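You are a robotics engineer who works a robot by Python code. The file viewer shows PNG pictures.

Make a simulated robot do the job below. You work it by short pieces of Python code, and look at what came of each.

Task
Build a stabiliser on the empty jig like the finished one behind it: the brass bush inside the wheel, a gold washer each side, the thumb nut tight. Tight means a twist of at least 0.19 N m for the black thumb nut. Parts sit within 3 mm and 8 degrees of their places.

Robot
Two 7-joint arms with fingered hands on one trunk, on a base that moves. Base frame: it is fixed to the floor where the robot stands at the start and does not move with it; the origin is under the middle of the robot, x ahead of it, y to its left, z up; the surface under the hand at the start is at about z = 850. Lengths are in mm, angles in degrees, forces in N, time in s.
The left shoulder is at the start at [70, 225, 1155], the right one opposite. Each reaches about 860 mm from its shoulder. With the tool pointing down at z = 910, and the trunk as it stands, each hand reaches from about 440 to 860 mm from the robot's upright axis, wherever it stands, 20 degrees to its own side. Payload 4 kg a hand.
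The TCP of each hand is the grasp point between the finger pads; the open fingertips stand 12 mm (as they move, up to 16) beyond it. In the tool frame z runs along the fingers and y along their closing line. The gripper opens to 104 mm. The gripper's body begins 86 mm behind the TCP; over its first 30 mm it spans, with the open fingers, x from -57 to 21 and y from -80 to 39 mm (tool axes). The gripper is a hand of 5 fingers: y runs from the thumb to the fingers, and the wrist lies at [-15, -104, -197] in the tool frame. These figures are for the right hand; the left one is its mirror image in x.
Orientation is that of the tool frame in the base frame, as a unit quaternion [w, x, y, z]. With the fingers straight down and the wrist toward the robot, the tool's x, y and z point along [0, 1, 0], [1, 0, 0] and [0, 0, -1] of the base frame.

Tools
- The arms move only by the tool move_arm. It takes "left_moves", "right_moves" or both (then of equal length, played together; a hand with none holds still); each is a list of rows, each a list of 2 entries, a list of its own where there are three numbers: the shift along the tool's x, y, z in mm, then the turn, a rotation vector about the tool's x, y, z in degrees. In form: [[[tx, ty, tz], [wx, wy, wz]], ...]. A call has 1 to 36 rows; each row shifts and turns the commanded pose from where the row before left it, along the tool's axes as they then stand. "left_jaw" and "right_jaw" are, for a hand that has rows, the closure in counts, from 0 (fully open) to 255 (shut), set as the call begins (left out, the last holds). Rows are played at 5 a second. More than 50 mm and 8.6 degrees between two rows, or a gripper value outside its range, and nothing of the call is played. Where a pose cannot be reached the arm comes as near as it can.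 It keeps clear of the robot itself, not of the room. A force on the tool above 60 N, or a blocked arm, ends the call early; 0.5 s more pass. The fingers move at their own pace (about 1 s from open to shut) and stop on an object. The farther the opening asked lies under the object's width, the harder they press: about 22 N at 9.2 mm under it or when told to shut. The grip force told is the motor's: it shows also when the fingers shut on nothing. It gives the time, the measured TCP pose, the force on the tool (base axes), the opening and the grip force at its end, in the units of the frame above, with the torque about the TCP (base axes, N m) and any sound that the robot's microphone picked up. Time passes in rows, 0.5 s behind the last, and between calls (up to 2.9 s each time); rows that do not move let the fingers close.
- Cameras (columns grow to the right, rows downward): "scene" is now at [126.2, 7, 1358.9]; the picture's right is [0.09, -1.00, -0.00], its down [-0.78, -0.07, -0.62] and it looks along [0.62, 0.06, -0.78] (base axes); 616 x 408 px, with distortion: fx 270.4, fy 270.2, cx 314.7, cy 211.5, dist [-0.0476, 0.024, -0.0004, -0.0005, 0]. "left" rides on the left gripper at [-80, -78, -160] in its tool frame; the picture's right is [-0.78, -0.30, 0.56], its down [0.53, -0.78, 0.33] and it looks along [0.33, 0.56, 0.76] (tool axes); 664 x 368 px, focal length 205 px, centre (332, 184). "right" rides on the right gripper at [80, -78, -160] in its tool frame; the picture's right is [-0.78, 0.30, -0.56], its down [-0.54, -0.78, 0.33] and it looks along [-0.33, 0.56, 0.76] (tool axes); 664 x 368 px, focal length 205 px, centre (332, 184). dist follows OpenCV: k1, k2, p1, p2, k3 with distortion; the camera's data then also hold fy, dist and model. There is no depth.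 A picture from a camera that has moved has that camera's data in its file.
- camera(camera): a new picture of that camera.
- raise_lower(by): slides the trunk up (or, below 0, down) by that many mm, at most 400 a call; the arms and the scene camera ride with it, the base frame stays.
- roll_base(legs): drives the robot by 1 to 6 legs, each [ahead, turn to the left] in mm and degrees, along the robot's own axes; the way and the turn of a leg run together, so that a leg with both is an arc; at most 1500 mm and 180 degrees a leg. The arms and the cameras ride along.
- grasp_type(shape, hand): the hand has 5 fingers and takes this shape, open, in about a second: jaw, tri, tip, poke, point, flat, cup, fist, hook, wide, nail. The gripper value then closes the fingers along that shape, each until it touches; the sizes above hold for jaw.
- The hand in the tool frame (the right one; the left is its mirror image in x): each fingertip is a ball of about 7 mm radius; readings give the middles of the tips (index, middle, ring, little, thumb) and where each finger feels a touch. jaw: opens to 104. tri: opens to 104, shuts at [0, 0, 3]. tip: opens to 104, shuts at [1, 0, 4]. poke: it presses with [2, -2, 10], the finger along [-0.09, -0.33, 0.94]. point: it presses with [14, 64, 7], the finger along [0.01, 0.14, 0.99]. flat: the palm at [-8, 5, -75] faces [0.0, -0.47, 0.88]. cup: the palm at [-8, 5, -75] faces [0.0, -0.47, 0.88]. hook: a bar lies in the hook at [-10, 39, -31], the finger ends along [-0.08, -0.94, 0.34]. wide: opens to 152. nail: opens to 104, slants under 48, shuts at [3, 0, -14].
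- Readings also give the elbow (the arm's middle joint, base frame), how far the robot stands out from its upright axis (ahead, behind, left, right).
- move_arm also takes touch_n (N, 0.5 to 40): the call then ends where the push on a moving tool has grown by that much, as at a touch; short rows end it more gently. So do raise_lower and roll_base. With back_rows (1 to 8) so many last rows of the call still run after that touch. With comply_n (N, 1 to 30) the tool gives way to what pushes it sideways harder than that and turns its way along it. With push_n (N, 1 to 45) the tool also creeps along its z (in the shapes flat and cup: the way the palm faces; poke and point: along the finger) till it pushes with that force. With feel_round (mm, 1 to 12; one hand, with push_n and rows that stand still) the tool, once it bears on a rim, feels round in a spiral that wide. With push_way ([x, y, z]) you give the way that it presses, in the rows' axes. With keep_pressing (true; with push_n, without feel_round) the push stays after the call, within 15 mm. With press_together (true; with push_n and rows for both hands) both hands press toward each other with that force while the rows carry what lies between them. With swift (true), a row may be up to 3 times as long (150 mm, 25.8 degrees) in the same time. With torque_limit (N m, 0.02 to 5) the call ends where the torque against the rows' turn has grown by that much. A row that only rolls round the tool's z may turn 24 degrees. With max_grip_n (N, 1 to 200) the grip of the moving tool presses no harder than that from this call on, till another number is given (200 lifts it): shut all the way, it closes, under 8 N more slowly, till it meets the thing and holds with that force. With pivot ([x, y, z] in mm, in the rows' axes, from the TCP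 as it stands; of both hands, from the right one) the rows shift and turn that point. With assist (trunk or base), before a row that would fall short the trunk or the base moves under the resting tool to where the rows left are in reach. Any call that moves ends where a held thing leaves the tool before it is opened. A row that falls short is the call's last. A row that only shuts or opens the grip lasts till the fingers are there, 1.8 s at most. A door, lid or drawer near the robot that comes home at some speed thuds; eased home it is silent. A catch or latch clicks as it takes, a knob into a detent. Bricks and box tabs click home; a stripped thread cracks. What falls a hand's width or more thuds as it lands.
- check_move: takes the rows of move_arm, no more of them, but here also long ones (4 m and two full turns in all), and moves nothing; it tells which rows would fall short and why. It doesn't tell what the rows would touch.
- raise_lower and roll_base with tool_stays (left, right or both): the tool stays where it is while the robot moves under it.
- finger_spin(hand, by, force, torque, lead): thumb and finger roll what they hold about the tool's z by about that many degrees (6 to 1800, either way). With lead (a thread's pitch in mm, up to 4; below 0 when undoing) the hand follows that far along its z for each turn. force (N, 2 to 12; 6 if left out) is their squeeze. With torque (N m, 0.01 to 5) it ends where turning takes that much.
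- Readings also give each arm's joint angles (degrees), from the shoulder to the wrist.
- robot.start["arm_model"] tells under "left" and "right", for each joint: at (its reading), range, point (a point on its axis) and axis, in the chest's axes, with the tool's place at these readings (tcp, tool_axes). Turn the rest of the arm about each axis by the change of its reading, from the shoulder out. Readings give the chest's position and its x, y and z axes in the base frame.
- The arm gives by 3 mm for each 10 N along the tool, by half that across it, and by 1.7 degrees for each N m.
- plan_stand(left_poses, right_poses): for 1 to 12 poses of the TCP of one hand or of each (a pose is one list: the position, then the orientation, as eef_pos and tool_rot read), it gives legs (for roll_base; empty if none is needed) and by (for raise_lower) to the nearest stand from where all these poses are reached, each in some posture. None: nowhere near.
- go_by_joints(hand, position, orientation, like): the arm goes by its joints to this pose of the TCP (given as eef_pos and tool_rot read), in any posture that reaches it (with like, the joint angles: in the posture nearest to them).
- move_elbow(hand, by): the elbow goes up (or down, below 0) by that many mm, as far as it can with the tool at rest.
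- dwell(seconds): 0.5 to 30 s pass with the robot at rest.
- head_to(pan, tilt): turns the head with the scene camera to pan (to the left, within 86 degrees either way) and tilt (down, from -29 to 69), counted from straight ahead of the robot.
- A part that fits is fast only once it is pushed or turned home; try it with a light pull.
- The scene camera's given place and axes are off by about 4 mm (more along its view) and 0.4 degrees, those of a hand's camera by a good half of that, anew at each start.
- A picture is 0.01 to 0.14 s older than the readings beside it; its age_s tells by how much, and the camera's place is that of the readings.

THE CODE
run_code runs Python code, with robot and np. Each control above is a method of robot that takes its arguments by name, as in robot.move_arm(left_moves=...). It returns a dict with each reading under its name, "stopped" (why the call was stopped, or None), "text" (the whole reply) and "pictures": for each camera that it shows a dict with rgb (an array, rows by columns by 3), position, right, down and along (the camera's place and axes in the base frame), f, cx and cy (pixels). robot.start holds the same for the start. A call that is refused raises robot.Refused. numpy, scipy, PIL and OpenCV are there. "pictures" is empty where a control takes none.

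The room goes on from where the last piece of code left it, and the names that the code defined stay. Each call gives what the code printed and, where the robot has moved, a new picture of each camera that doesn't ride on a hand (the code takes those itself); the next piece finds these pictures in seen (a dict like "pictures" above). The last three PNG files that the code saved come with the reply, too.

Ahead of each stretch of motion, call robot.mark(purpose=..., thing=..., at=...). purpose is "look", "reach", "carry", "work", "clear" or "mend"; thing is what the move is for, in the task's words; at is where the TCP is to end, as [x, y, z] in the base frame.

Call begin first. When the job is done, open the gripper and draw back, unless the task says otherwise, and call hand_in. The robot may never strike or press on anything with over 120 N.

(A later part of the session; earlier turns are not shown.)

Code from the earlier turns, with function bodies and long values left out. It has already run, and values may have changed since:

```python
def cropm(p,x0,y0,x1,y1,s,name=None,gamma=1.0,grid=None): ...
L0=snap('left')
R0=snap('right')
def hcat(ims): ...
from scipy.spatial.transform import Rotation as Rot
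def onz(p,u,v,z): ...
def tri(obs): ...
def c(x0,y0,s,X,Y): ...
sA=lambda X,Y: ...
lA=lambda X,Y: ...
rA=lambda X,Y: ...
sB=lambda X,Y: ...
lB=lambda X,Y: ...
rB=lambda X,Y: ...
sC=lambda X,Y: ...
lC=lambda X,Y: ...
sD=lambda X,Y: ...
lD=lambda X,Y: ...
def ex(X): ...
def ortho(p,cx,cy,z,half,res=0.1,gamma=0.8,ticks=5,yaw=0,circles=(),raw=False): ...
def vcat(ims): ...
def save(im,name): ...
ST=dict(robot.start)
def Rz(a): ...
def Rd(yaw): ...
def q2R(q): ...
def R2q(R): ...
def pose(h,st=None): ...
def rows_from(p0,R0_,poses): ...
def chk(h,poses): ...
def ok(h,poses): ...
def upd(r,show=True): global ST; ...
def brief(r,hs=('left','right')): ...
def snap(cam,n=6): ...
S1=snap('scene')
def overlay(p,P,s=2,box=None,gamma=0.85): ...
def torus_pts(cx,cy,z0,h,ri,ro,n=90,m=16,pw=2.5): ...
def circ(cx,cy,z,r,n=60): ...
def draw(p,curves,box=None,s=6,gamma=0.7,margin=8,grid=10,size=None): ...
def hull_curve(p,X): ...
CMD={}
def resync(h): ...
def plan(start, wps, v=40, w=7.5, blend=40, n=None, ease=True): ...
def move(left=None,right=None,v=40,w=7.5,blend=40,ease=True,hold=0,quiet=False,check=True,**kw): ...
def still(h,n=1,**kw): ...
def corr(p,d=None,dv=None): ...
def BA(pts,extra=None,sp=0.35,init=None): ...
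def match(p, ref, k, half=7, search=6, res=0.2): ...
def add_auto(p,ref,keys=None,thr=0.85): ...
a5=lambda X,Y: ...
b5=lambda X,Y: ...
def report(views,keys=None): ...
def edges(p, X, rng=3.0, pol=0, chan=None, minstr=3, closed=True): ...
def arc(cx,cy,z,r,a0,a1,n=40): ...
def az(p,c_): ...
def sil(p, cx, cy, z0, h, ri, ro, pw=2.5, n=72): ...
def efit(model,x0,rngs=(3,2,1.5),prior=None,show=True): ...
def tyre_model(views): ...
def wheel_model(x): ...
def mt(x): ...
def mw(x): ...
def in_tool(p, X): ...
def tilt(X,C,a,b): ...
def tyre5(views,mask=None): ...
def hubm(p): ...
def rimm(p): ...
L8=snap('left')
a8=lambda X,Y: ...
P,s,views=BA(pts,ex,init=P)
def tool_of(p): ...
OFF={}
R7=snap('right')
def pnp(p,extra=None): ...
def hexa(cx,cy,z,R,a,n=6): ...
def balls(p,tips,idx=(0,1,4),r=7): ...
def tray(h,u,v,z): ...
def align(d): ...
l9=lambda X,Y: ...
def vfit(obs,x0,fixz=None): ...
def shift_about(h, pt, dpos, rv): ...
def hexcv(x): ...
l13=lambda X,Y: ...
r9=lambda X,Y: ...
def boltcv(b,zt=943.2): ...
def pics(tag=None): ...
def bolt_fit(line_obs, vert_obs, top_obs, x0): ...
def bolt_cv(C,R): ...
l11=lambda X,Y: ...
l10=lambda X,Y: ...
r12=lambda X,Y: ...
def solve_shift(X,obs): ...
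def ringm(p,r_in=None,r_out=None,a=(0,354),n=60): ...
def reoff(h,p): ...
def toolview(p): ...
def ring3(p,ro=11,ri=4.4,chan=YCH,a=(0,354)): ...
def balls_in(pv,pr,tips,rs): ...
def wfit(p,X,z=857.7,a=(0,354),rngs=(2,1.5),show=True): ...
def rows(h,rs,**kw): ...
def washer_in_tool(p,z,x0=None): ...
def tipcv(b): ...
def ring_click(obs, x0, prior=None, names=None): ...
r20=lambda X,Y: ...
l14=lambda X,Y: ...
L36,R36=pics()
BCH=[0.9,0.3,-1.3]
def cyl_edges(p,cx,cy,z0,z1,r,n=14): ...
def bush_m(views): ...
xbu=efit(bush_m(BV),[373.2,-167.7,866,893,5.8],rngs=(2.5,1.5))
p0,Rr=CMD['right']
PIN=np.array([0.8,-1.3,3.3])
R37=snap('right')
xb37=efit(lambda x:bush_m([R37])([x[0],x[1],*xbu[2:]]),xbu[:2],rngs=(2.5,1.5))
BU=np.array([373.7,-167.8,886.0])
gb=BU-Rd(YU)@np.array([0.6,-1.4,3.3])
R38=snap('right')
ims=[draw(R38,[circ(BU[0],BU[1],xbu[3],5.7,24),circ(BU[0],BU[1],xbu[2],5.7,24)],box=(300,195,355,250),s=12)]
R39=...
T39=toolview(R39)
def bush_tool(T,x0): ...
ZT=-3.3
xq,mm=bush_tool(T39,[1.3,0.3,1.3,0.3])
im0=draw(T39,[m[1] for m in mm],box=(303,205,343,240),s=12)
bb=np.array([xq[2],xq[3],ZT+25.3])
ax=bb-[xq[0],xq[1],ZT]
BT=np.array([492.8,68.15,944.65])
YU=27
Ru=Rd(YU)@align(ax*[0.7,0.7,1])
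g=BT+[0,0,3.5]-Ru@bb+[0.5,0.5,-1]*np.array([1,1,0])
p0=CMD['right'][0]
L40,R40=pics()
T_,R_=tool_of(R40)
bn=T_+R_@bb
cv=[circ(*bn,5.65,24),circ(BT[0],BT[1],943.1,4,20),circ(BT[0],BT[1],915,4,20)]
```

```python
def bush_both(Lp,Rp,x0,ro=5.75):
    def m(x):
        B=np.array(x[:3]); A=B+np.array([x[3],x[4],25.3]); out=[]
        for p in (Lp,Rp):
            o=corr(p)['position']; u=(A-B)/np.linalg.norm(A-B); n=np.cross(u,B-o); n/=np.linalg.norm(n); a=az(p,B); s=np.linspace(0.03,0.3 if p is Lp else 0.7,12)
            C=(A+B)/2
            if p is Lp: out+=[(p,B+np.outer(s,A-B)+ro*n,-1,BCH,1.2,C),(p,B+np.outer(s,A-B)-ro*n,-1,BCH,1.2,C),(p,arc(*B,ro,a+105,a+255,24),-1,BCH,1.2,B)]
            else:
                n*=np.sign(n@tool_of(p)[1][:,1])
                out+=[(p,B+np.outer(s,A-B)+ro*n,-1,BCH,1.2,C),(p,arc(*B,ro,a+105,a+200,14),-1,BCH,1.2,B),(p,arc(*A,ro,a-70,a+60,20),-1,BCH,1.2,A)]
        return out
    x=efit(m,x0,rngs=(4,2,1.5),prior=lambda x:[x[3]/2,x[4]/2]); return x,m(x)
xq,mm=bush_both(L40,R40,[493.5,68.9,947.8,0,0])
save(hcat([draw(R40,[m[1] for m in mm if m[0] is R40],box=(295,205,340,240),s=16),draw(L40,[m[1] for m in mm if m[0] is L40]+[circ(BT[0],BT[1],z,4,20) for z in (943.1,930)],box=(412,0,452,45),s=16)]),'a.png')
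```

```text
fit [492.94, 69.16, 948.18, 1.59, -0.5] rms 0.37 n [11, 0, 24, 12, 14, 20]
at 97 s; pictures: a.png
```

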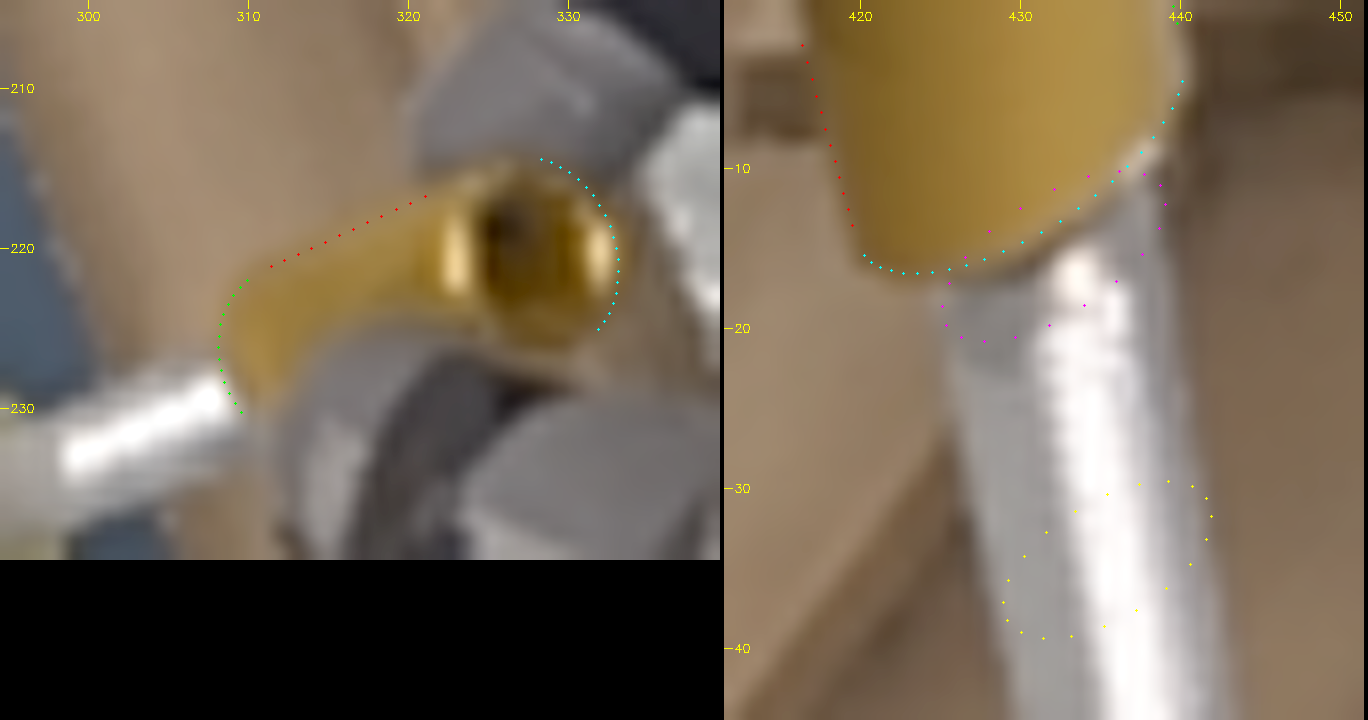

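```python
p0,Rr=CMD['right']
move(right=[(p0+[-0.1,-1.0,-1.5],Rr),(p0+[-0.1,-1.0,-11],Rr)],v=1.8,blend=0,ease=False,touch_n=2)
L41,R41=pics()
cv=[circ(492.8,68.1,z,4,20) for z in (890,915)]+[circ(492.8,68.15,937.2,5.75,24)]
save(hcat([draw(R41,cv,box=(285,200,345,250),s=12),draw(L41,cv,box=(405,0,470,95),s=9)]),'a.png')
```

```text
stopped: None
t: 98.6 | right joints allow a turn about the tool's z of: [120.0, -30.0]
right pos [493.1  65.  961.9] rot [ 0.57 -2.37 27.07] F [0.5, -0.2, 0.2] T [0.0, 0.02, -0.02] w 8.8 gf 9.0 tip
   tips [[0.5, 10.1, 4.2], [-8.7, -1.9, -58.3], [-24.5, -5.4, -65.0], [-36.5, -4.8, -70.8], [1.4, -10.9, 3.3]] q [78.7, 15.4, -75.8, 96.3, -130.5, 77.0, -128.3]
    right_touch: [[1.9, 5.7, 2.9], -, -, -, [1.8, -6.2, 3.0]]
   meas-cmd [-0.62 -1.35  2.73]
jig s1 0.99 [0.2 0.4 0. ]; jig s2 0.99 [0.2 0.6 0. ]; jig s4 1.0 [0.6 1.  0. ]; br hole1 0.98 [-0.4  1.   0. ]; br hole2 0.9 [-0.4  0.8  0. ]; 
pnp n 5 [-0.4, -0.06, 0.67, -0.02, 0.01, -0.03] rms px 0.12
jig s1 0.99 [-0.2 -0.2  0. ]; jig s2 0.99 [-0.4  0.2  0. ]; jig s4 0.99 [-0.4 -0.2  0. ]; 
pnp n 3 [0.33, 0.01, -0.19, 0.0, -0.01, 0.01] rms px 0.1
at 99 s; pictures: scene, a.png
```

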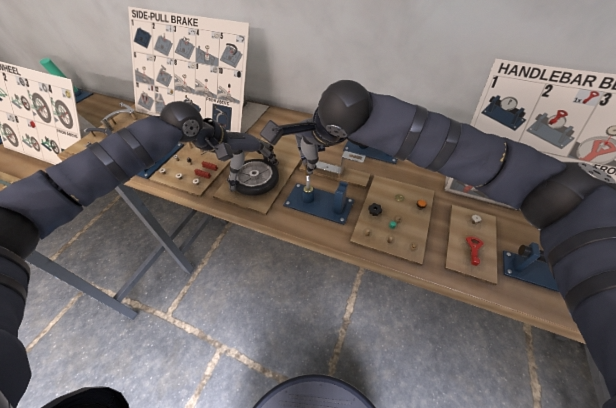

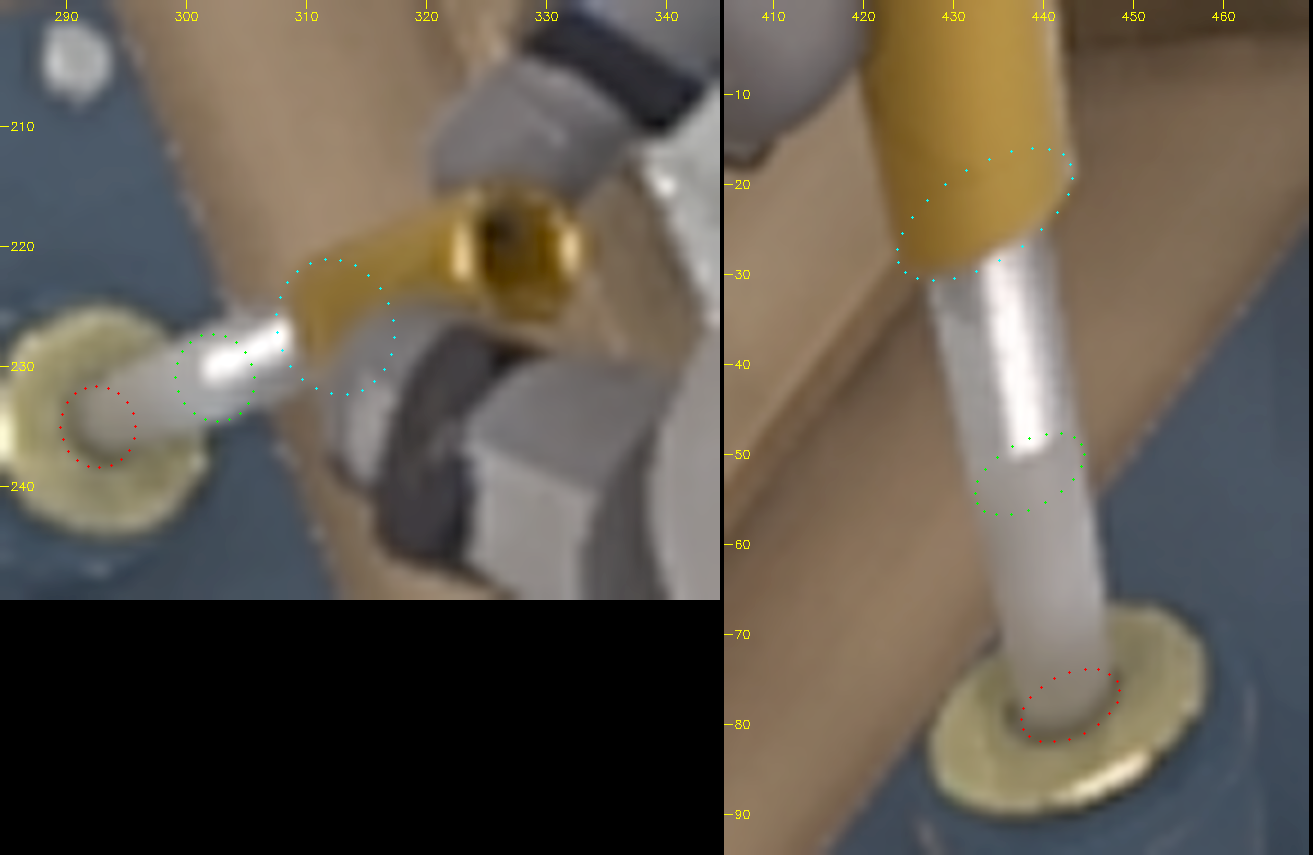

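```python
p0,Rr=CMD['right']
move(right=[(p0+[0,0,-40],Rr)],v=5,ease=False,touch_n=2.5)
robot.mark(purpose='clear',thing='brass bush',at=(CMD['right'][0]+[0,0,50]).tolist())
r=still('right',2,right_jaw=170)
L42,R42=pics()
cv=[circ(492.8,68.1,943.1,4,20)]+[circ(492.8,68.15,z,5.75,24) for z in (890,916.5)]
save(hcat([draw(R42,cv,box=(290,200,355,250),s=12),draw(L42,cv,box=(405,0,470,95),s=9)]),'a.png')
```

```text
stopped: None
t: 100.7 | right joints allow a turn about the tool's z of: [120.0, -30.0]
right pos [492.8  66.8 922.3] rot [ 0.57 -2.37 27.07] F [0.5, -0.5, -0.4] T [-0.01, 0.0, -0.02] w 8.7 gf 8.7 tip
   tips [[0.5, 10.1, 4.2], [-8.7, -1.9, -58.3], [-24.5, -5.4, -65.0], [-36.5, -4.8, -70.8], [1.4, -10.9, 3.3]] q [75.3, 15.8, -78.6, 95.9, -134.3, 73.5, -127.1]
    right_touch: [[1.6, 6.8, 3.7], -, -, -, [1.0, -4.9, 2.8]]
   meas-cmd [-0.92  0.45  3.13]
stopped: None
t: 102.5 | right joints allow a turn about the tool's z of: [120.0, -30.0]
right pos [492.9  66.7 922.3] rot [ 0.41 -2.37 27.07] F [0.3, 0.5, -0.9] T [0.0, -0.02, 0.0] w 35.8 gf 0.1 tip
   tips [[-0.7, 24.9, 3.9], [-8.0, -3.7, -47.2], [-24.9, -7.0, -55.7], [-36.9, -7.9, -61.6], [0.3, -25.3, 3.2]] q [75.3, 15.8, -78.6, 95.9, -134.3, 73.5, -127.1]
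    right_mean force: [-0.08, 0.05, 0.02]
jig s1 0.99 [0.2 0.6 0. ]; jig s2 0.99 [0.  0.6 0. ]; jig s4 1.0 [0.6 1.2 0. ]; br hole1 0.99 [-0.4  1.2  0. ]; br hole2 0.96 [-0.4  1.   0. ]; 
pnp n 5 [-0.3, -0.1, 0.7, -0.03, 0.01, -0.05] rms px 0.15
jig s1 0.99 [ 0.  -0.4  0. ]; jig s2 0.99 [0. 0. 0.]; jig s4 0.99 [0.2 0.  0. ]; 
pnp n 3 [-0.14, 0.08, 0.16, 0.0, 0.0, -0.0] rms px 0.12
at 103 s; pictures: scene, a.png
```

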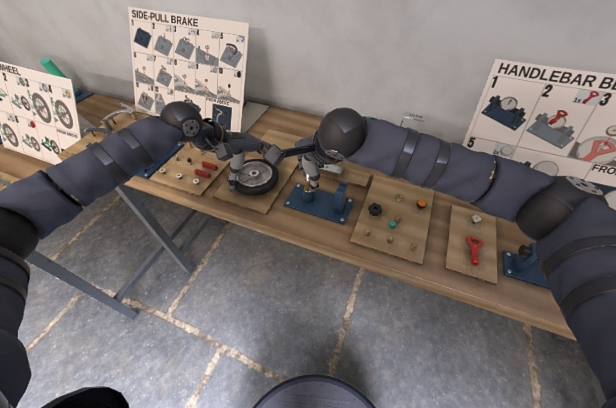

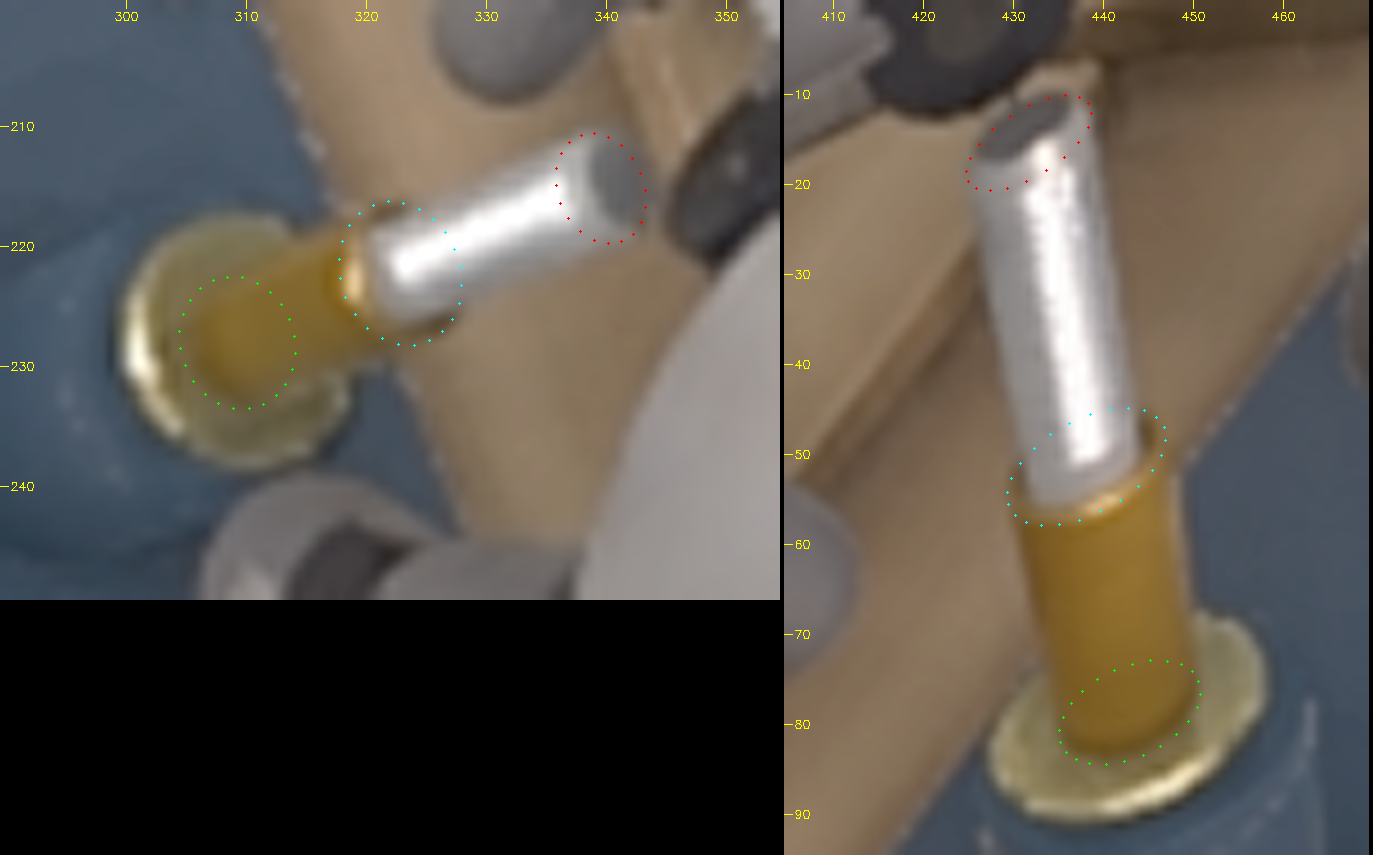

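```python
reoff('right',R42); reoff('left',L42)
CMD['left']=(CMD['left'][0],tool_of(L42)[1])
p0,Rr=CMD['right']; pl0,Rl=CMD['left']
W2=np.array([515.8,-153.6,858.0]); YW=15
g=np.array([W2[0],W2[1],900])-Rd(YW)@np.array([2.4,0,0])
robot.mark(purpose='reach',thing='second gold washer',at=[g[0],g[1],853])
move(right=[(p0+[0,0,52],Rr),(np.array([505,-70,975.]),Rd(20)),(g+[0,0,30],Rd(YW))],v=30,blend=12)
robot.mark(purpose='carry',thing='wheel with tyre onto the bush',at=[492,66,908])
move(left=[(pl0+[0,0,30],Rl)],v=10)
L43=snap('left'); R43=snap('right')
save(hcat([cropm(L42,280,150,420,300,5,None,0.7,10),cropm(L43,280,150,420,300,5,None,0.7,10)]),'a.png')
save(overlay(R43,P,2),'b.png')
```

```text
tool [493.19  66.39 921.08] reading [492.9  66.7 922.3] rot err [-0.06  0.22  0.01]
tool [540.35 210.23 877.75] reading [542.8 210.4 876.5] rot err [-0.45 -0.12 -0.2 ]
stopped: None
t: 105.6 | right joints allow a turn about the tool's z of: [330.0, -20.0]
right pos [ 516.2 -157.4  928.2] rot [ 0.08 -0.08 14.95] F [0.1, 0.7, -0.6] T [-0.02, 0.0, 0.0] w 35.8 gf 0.2 tip
   tips [[-0.7, 24.9, 3.9], [-8.0, -3.7, -47.2], [-24.9, -7.0, -55.7], [-36.9, -7.9, -61.6], [0.3, -25.3, 3.2]] q [73.1, 45.9, -72.5, 105.7, -125.4, 70.8, -135.0]
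   meas-cmd [-0.22 -1.48 -1.8 ]
stopped: None
t: 106.9 | left joints allow a turn about the tool's z of: [100.0, -200.0]
left pos [543.9 208.9 906. ] rot [ -1.65  -0.83 -40.05] F [-0.9, -0.2, -1.6] T [-0.02, 0.03, -0.01] w 111.5 gf 12.2 wide
   tips [[-7.7, 63.5, 0.1], [12.1, 63.0, 3.1], [28.2, 57.0, 1.2], [43.2, 53.7, -16.8], [-0.5, -65.9, -1.4]] q [65.9, 49.1, -63.8, 90.5, 78.1, -59.3, -3.6]
    left_touch: [[-5.5, 58.4, -0.5], [9.8, 59.2, 3.3], [27.6, 52.9, -0.4], -, [-1.6, -60.6, -7.0]]
   meas-cmd [ 3.55 -1.33 -1.75]
at 107 s; pictures: scene, a.png, b.png
```

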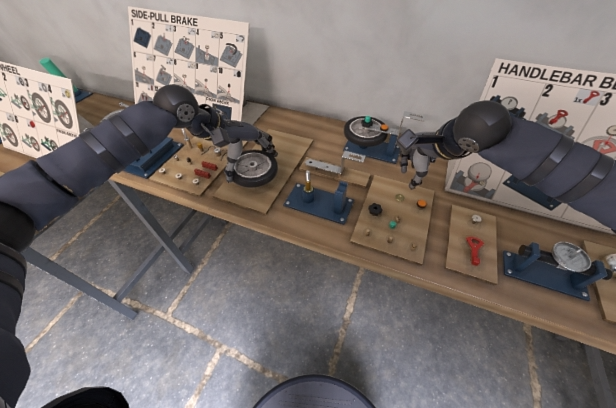

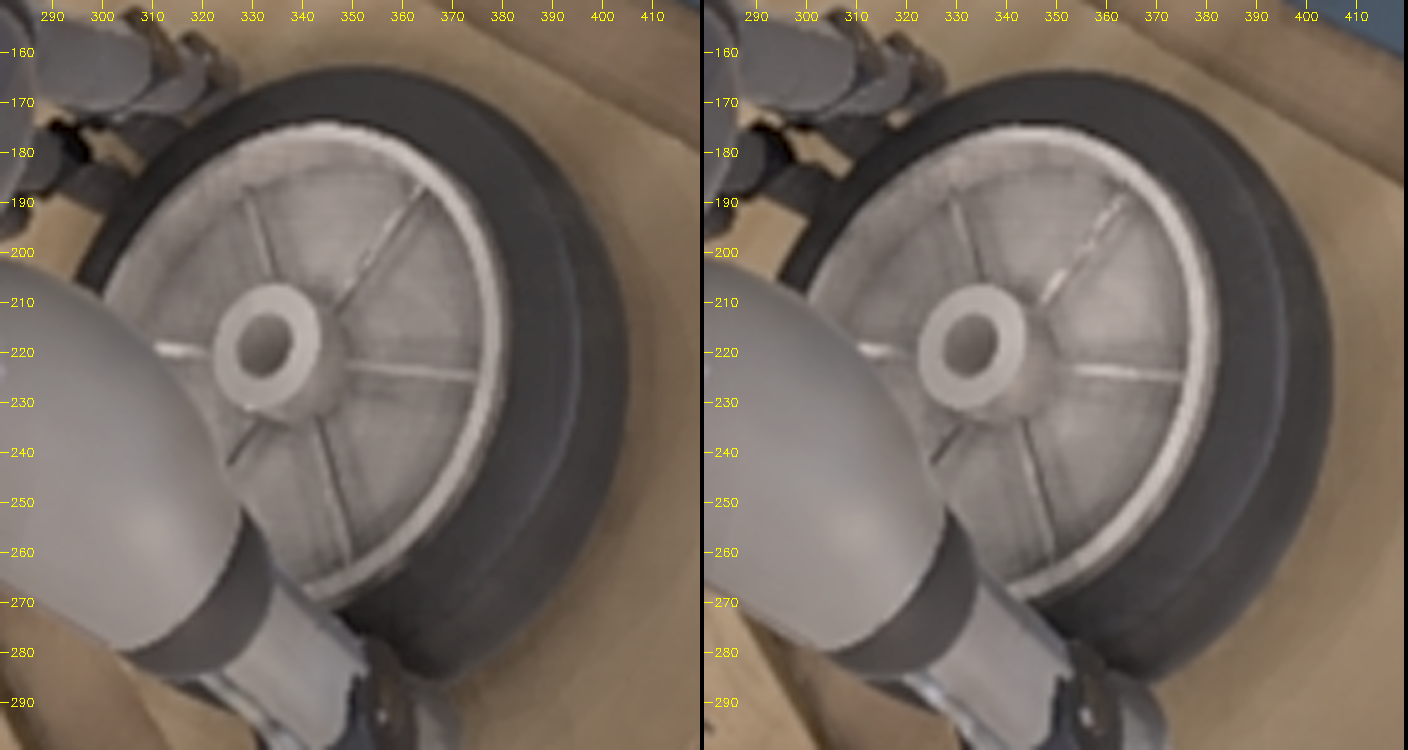

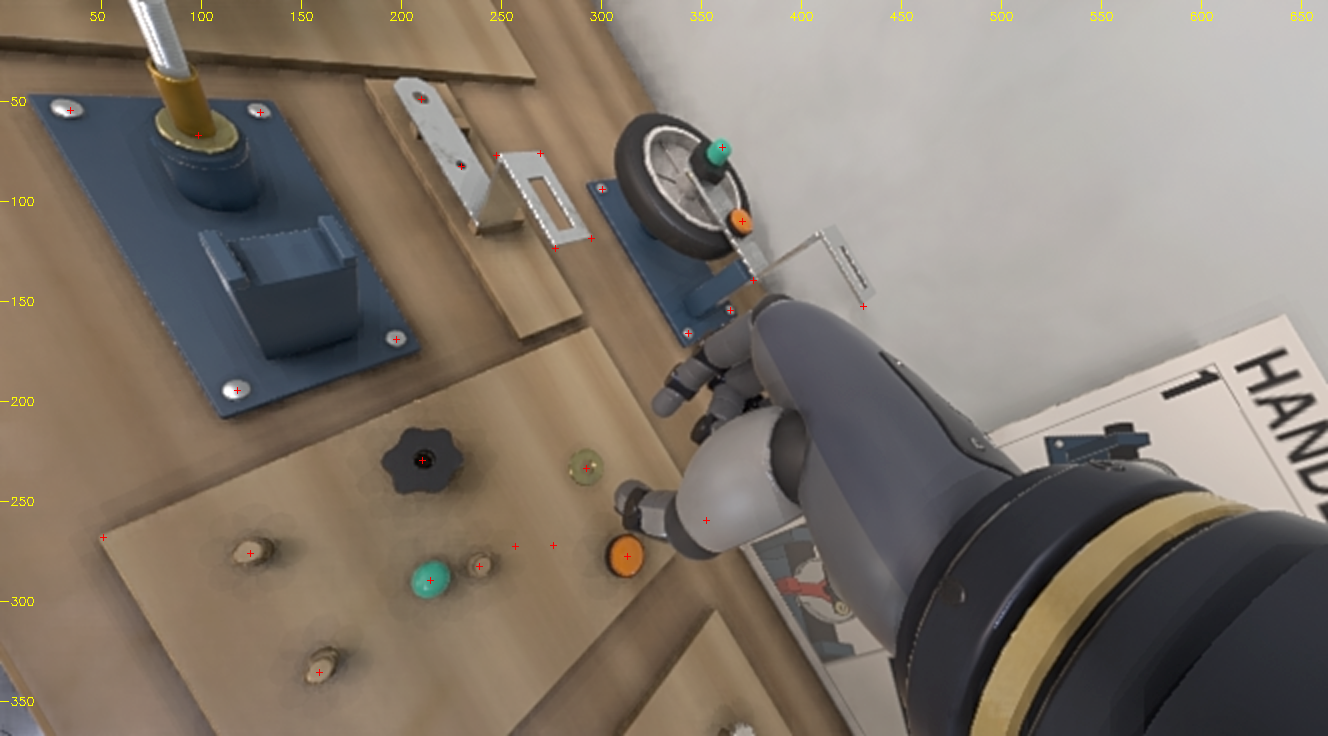

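```python
def wheel5(p):
    def m(x):
        C=np.array(x[:3]); a=az(p,C); f=lambda X:tilt(X,C,x[3],x[4]); Cr=C+[0,0,-2.6]
        return [(p,f(circ(*C,6.09,36)),1,None,2,C),(p,f(arc(*C,11.48,a-75,a+75,24)),-1,None,2,C),(p,f(arc(*Cr,45.6,a-195,a+50,70)),-1,None,3,Cr)]
    return m
def wheel_fit(p,x0,show=True): return efit(wheel5(p),x0,rngs=(3,1.5,1.2),show=show)
x42=wheel_fit(L42,[*onz(corr(L42),332.5,218.5,882.4),0,0])
T_,R_=tool_of(L42); print('on board: hub in tool',R_.T@(x42[:3]-T_))
def pnp_left(p,ref=L8,keys=('jig s1','jig s2','jig s4','br hole1','br hole2')):
    add_auto(p,ref,keys=list(keys),thr=0.88); pnp(p)
pnp_left(L43)
x43=wheel_fit(L43,[*onz(corr(L43),333,218.5,910),0,0])
T_,R_=tool_of(L43); print('lifted: hub in tool',R_.T@(x43[:3]-T_),'tool',T_)
save(hcat([draw(L42,[m[1] for m in wheel5(L42)(x42)],box=(290,165,395,280),s=7),draw(L43,[m[1] for m in wheel5(L43)(x43)],box=(290,165,395,280),s=7)]),'a.png')
```

```text
fit [543.5, 211.27, 879.24, -0.94, -0.03] rms 0.3 n [36, 24, 58]
on board: hub in tool [ 2.8   1.78 -1.51]
jig s1 0.99 [ 1.6 -0.8  0. ]; jig s2 1.0 [ 1.6 -0.6  0. ]; jig s4 0.99 [ 1.8 -0.2  0. ]; br hole1 0.98 [ 1.2 -0.4  0. ]; br hole2 0.93 [ 1.  -0.2  0. ]; 
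pnp n 5 [-1.58, 0.79, 0.51, -0.0, 0.02, -0.02] rms px 0.11
fit [545.0, 210.38, 907.37, 0.64, -0.29] rms 0.32 n [36, 24, 58]
lifted: hub in tool [ 2.59  1.75 -1.18] tool [541.99 209.49 906.21]
at 107 s; pictures: a.png
```

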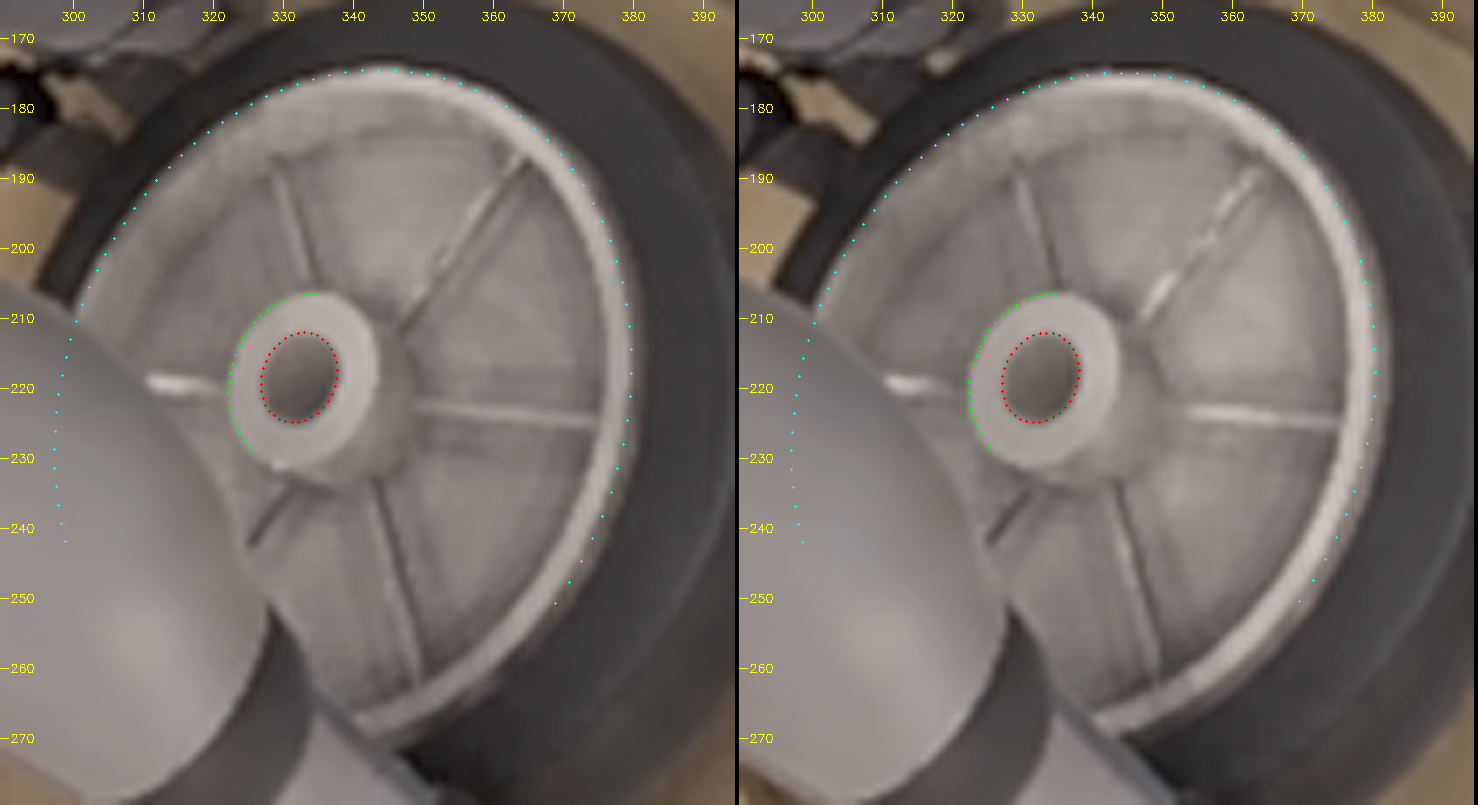

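```python
def wshape(x):
    C=np.array(x[:3]); out=[]
    for p in (L42,R42):
        a=az(p,C); Cr=C+[0,0,x[3]]
        out+=[(p,circ(*C,x[5],36),1,None,2,C),(p,arc(*C,x[6],a-75,a+75,24),-1,None,2,C),(p,arc(*Cr,x[4],*( (a-195,a+50) if p is L42 else (a+40,a+320)),70),-1,None,3,Cr)]
    return out
xsh=efit(wshape,[541.2,211.5,882.4,-2.6,44.8,6.0,11.4],rngs=(3,1.5,1.2))
save(hcat([draw(p_,[m[1] for m in wshape(xsh) if m[0] is p_],size=700) for p_ in (L42,R42)]),'a.png')
def wheel5(p):
    def m(x):
        C=np.array(x[:3]); a=az(p,C); f=lambda X:tilt(X,C,x[3],x[4]); Cr=C+[0,0,xsh[3]]
        return [(p,f(circ(*C,xsh[5],36)),1,None,2,C),(p,f(arc(*C,xsh[6],a-75,a+75,24)),-1,None,2,C),(p,f(arc(*Cr,xsh[4],a-195,a+50,70)),-1,None,3,Cr)]
    return m
x42=wheel_fit(L42,[*xsh[:3],0,0]); x43=wheel_fit(L43,[*onz(corr(L43),333,218.5,910),0,0])
```

```text
fit [540.72, 211.13, 882.98, -1.62, 44.5, 5.98, 11.39] rms 0.29 n [36, 24, 58, 36, 24, 58]
fit [540.4, 211.14, 883.24, 0.05, 0.54] rms 0.17 n [36, 24, 58]
fit [541.94, 210.23, 911.42, 1.67, 0.32] rms 0.19 n [36, 24, 58]
at 107 s; pictures: a.png
```

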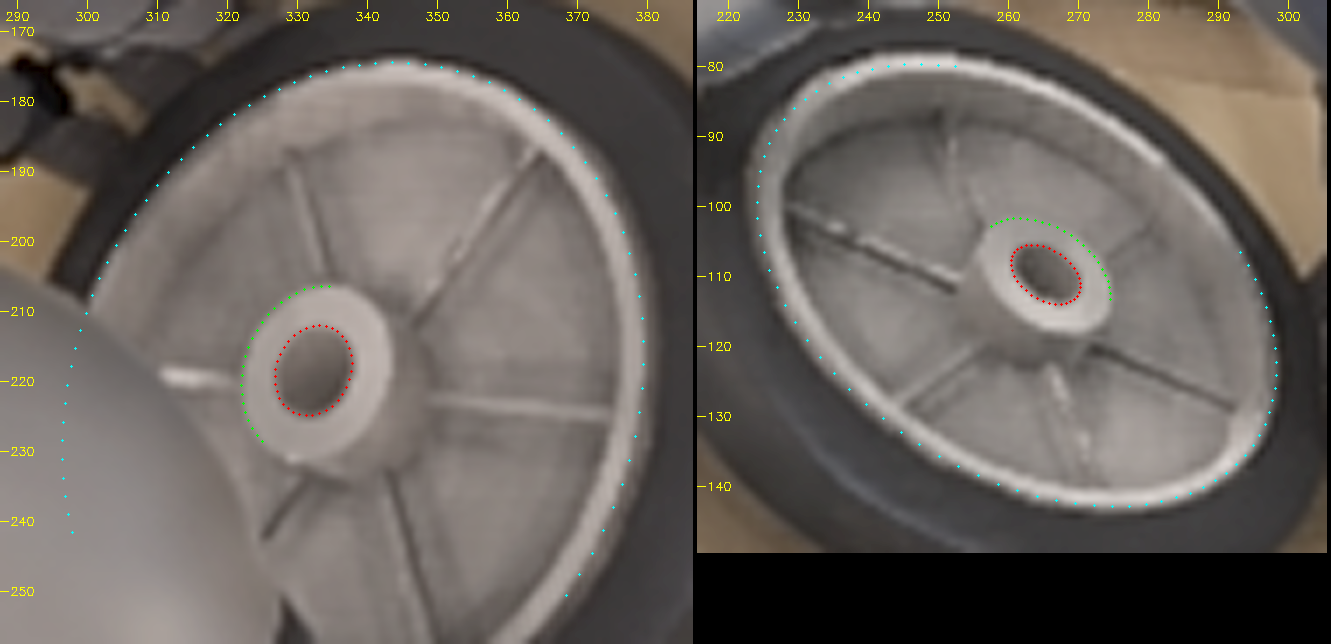

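```python
WB=x42-[*xsh[:3],0,0]
def wheel_pose(p,x0):
    x=wheel_fit(p,x0,show=False)-WB; n=Rot.from_rotvec(np.radians([x[3],x[4],0])).apply([0,0,1]); print('hub top',x[:3],'tilt',x[3:],'hub bottom',x[:3]-26*n); return x,x[:3]-26*n,n
x,hbw,nw=wheel_pose(L43,x43)
T_,R_=tool_of(L43); hb_t=R_.T@(hbw-T_); ht_t=R_.T@(x[:3]-T_); n_t=-R_.T@nw
CMD['left']=(T_,R_); OFF['left']=np.zeros(3)
Rw=Rd(-40)@align(n_t)
BT=np.array([492.75,68.1,944.65])
g=BT+[0,0,5.5]-Rw@hb_t; print(g)
move(left=[(np.array([T_[0]-4,T_[1]-12,g[2]+14]),Rw),(g+[0,0,14],Rw),(g,Rw)],v=24,blend=12)
L44=snap('left'); S44=snap('scene')
save(overlay(L44,P,2),'a.png')
cropm(S44,255,125,365,225,9,'b.png',0.7,10)
```

```text
hub top [542.26 210.21 911.15] tilt [ 1.6  -0.24] hub bottom [542.37 210.93 885.16]
[492.46  67.24 971.24]
stopped: None
t: 110.2 | left joints allow a turn about the tool's z of: [170.0, -180.0]
left pos [493.6  68.2 971.2] rot [ -3.39  -1.24 -40.14] F [-0.6, -0.4, -2.1] T [0.0, 0.0, 0.01] w 111.4 gf 11.7 wide
   tips [[-8.0, 63.7, 0.6], [11.1, 61.9, 3.3], [28.2, 57.0, 1.2], [43.2, 53.7, -16.8], [-1.4, -66.9, -1.9]] q [73.4, 37.8, -66.6, 103.7, 67.5, -68.1, 23.4]
    left_touch: [[-6.2, 57.8, -0.9], [9.6, 57.9, 2.8], [25.3, 53.2, 0.0], -, [-2.1, -61.2, -7.9]]
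   meas-cmd [ 1.14  0.96 -0.04]
at 110 s; pictures: scene, a.png, b.png
```

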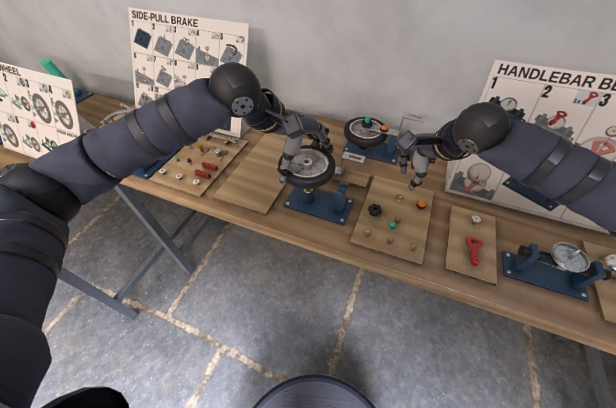

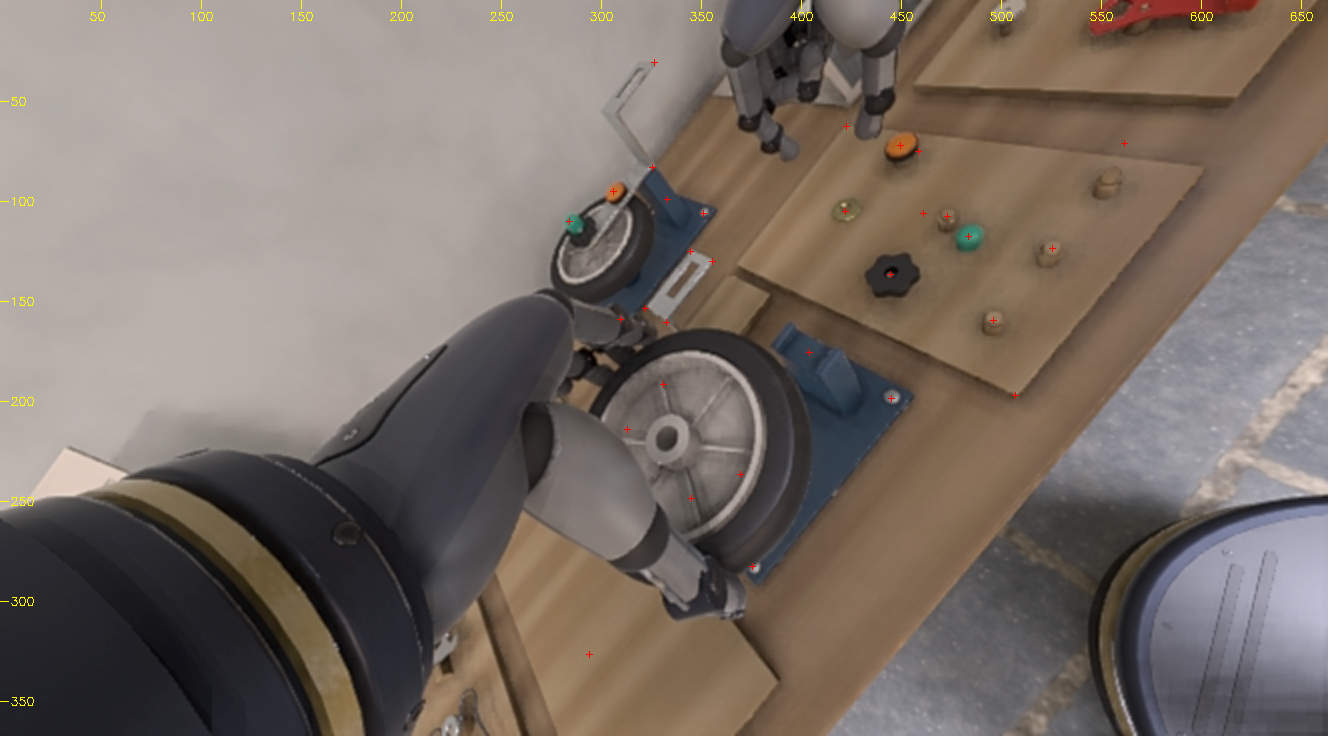

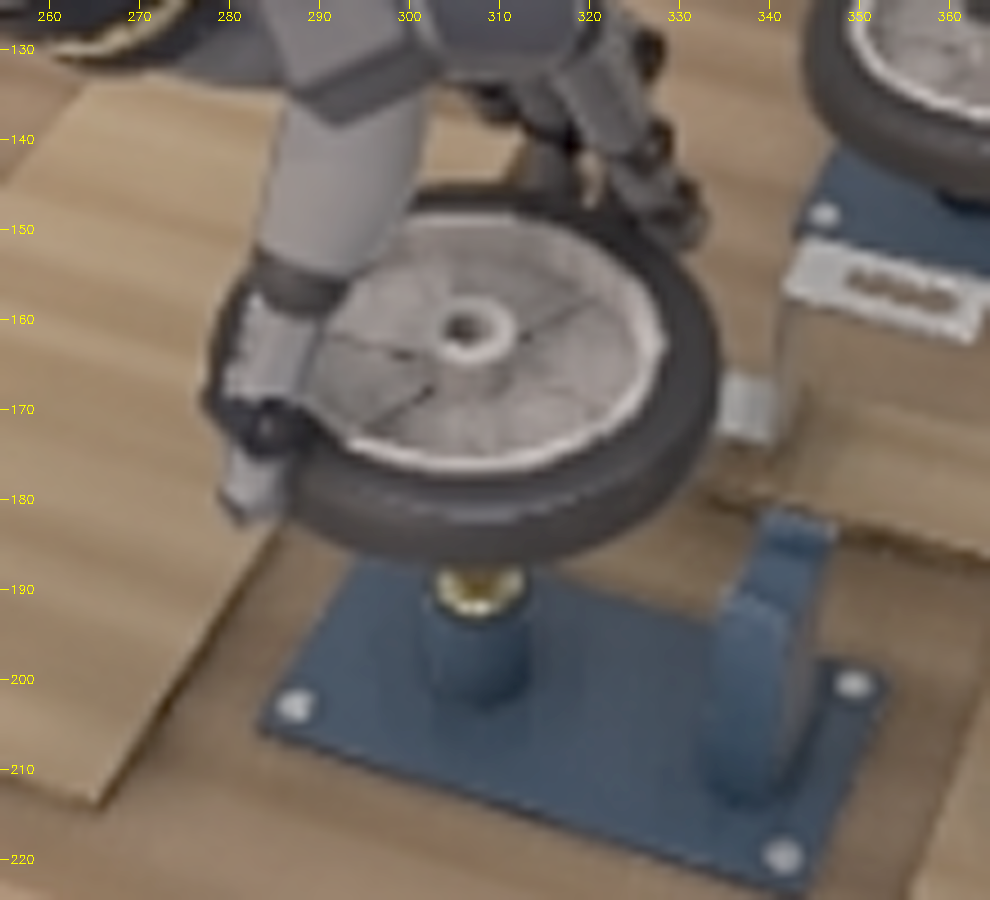

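```python
LK=['jig s2','jig s4','nut','refl','m s3','m refl','washer2']
add_auto(L44,L0,keys=LK,thr=0.8); add_auto(L44,R0,keys=['m s3'],thr=0.8); pnp(L44)
x44,hb44,n44=wheel_pose(L44,[*onz(corr(L44),333,218.5,976),0,0])
add_auto(S44,S1,keys=['jig s2','jig s3','jig s4','nut','refl','m s2'],thr=0.85); pnp(S44)
def wheelS(p): 
    def m(x):
        C=np.array(x[:3]); a=az(p,C); Cr=C+[0,0,xsh[3]]
        return [(p,circ(*C,xsh[5],20),1,None,2,C),(p,arc(*Cr,xsh[4]+0.6,a-215,a+10,50),-1,None,3,Cr)]
    return m
xs44=efit(wheelS(S44),x44[:3],rngs=(2,1.2),prior=lambda x:[(x[2]-x44[2])*10])
save(hcat([draw(L44,[m[1] for m in wheel5(L44)(x44+WB)],size=600),draw(S44,[m[1] for m in wheelS(S44)(x44[:3])],size=700)]),'a.png')
```

```text
jig s2 0.81 [-0.6 -0.6  0. ]; jig s4 0.99 [ 0.  -1.4  0. ]; refl 0.89 [ 0. -1.  0.]; m refl 0.83 [-1.6  0.2  0. ]; 

pnp n 4 [0.1, 0.6, 0.05, 0.04, -0.05, -0.03] rms px 0.25
hub top [492.71  68.37 976.13] tilt [ 0.38 -0.44] hub bottom [492.9   68.54 950.13]
jig s2 0.96 [0. 0. 0.]; jig s3 0.99 [-0.6 -0.2  0. ]; jig s4 0.98 [-0.4 -0.4  0. ]; nut 0.92 [ 1.2 -0.6  0. ]; refl 0.97 [-0.6  0.2  0. ]; m s2 0.97 [-0.4  0.   0. ]; 
pnp n 6 [0.01, 0.11, 0.02, 0.0, -0.01, 0.0] rms px 0.16
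fit [491.55, 68.81, 976.13] rms 0.2 n [20, 50]
at 110 s; pictures: a.png
```

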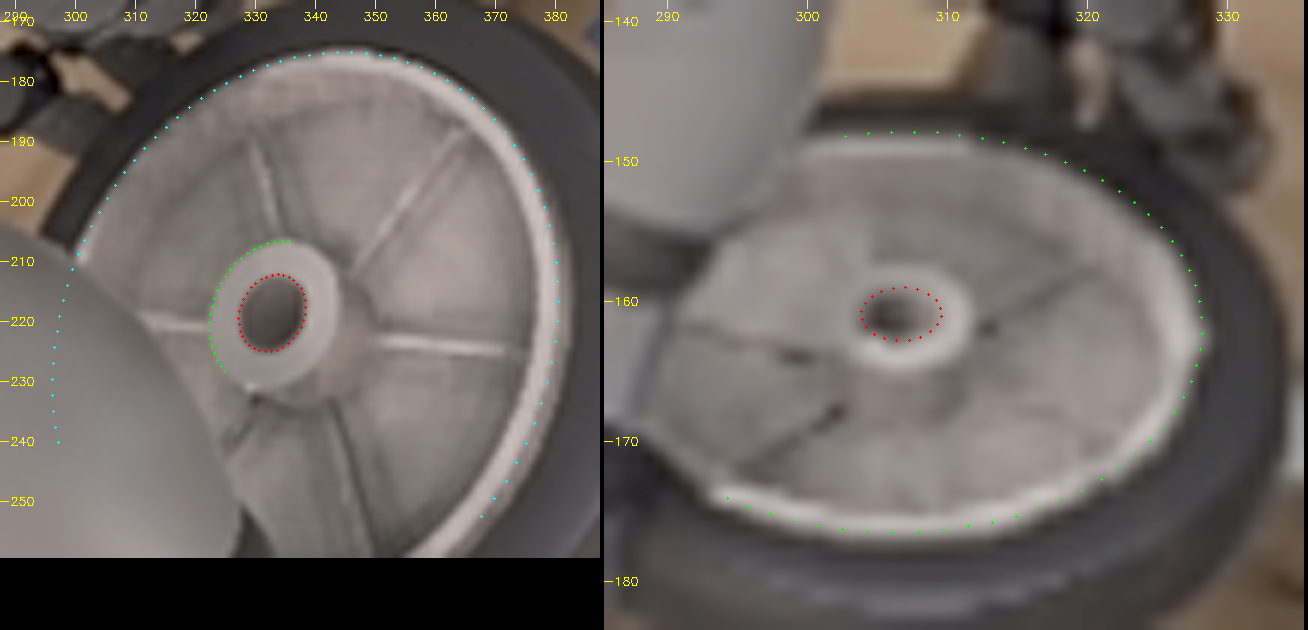

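```python
p0,Rl=CMD['left']
move(left=[(p0+[0.2,-0.6,-2],Rl),(p0+[0.2,-0.6,-31.5],Rl)],v=3.5,blend=0,ease=False,touch_n=2.5)
L45=snap('left'); R45=snap('right')
add_auto(L45,L44,keys=['jig s4','refl'],thr=0.8); add_auto(L45,L0,keys=['nut','washer2'],thr=0.8); pnp(L45)
x45,hb45,n45=wheel_pose(L45,[*x44[:2],x44[2]-31.5,0,0])
save(hcat([draw(L45,[circ(*x45[:3],6,30),circ(*BT,2.7,16)],box=(315,200,355,240),s=18),cropm(R45,0,0,170,110,5,None,0.7,10)]),'a.png')
```

```text
stopped: None
t: 112.5 | left joints allow a turn about the tool's z of: [170.0, -160.0]
left pos [492.7  67.  939.6] rot [ -3.39  -1.24 -40.14] F [0.1, 0.3, -1.5] T [-0.02, 0.03, -0.01] w 111.4 gf 11.3 wide
   tips [[-8.0, 63.7, 0.6], [11.1, 61.9, 3.3], [28.2, 57.0, 1.2], [43.2, 53.7, -16.8], [-1.4, -66.9, -1.9]] q [70.0, 37.9, -67.8, 103.8, 64.4, -65.2, 23.4]
    left_touch: [[-5.6, 57.3, -2.5], [10.2, 58.3, 3.5], [25.6, 53.2, 0.5], -, [-1.5, -61.0, -7.5]]
   meas-cmd [ 0.04  0.36 -0.14]
jig s4 0.99 [-0.4 -0.4  0. ]; refl 0.96 [-0.6  0.2  0. ]; 
nut 0.93 [-0.2 -0.4  0. ]; 
pnp n 3 [0.2, 0.37, 0.15, -0.0, -0.02, 0.01] rms px 0.11
hub top [491.33  67.52 944.32] tilt [ 0.58 -0.31] hub bottom [491.47  67.79 918.32]
at 113 s; pictures: scene, a.png
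```

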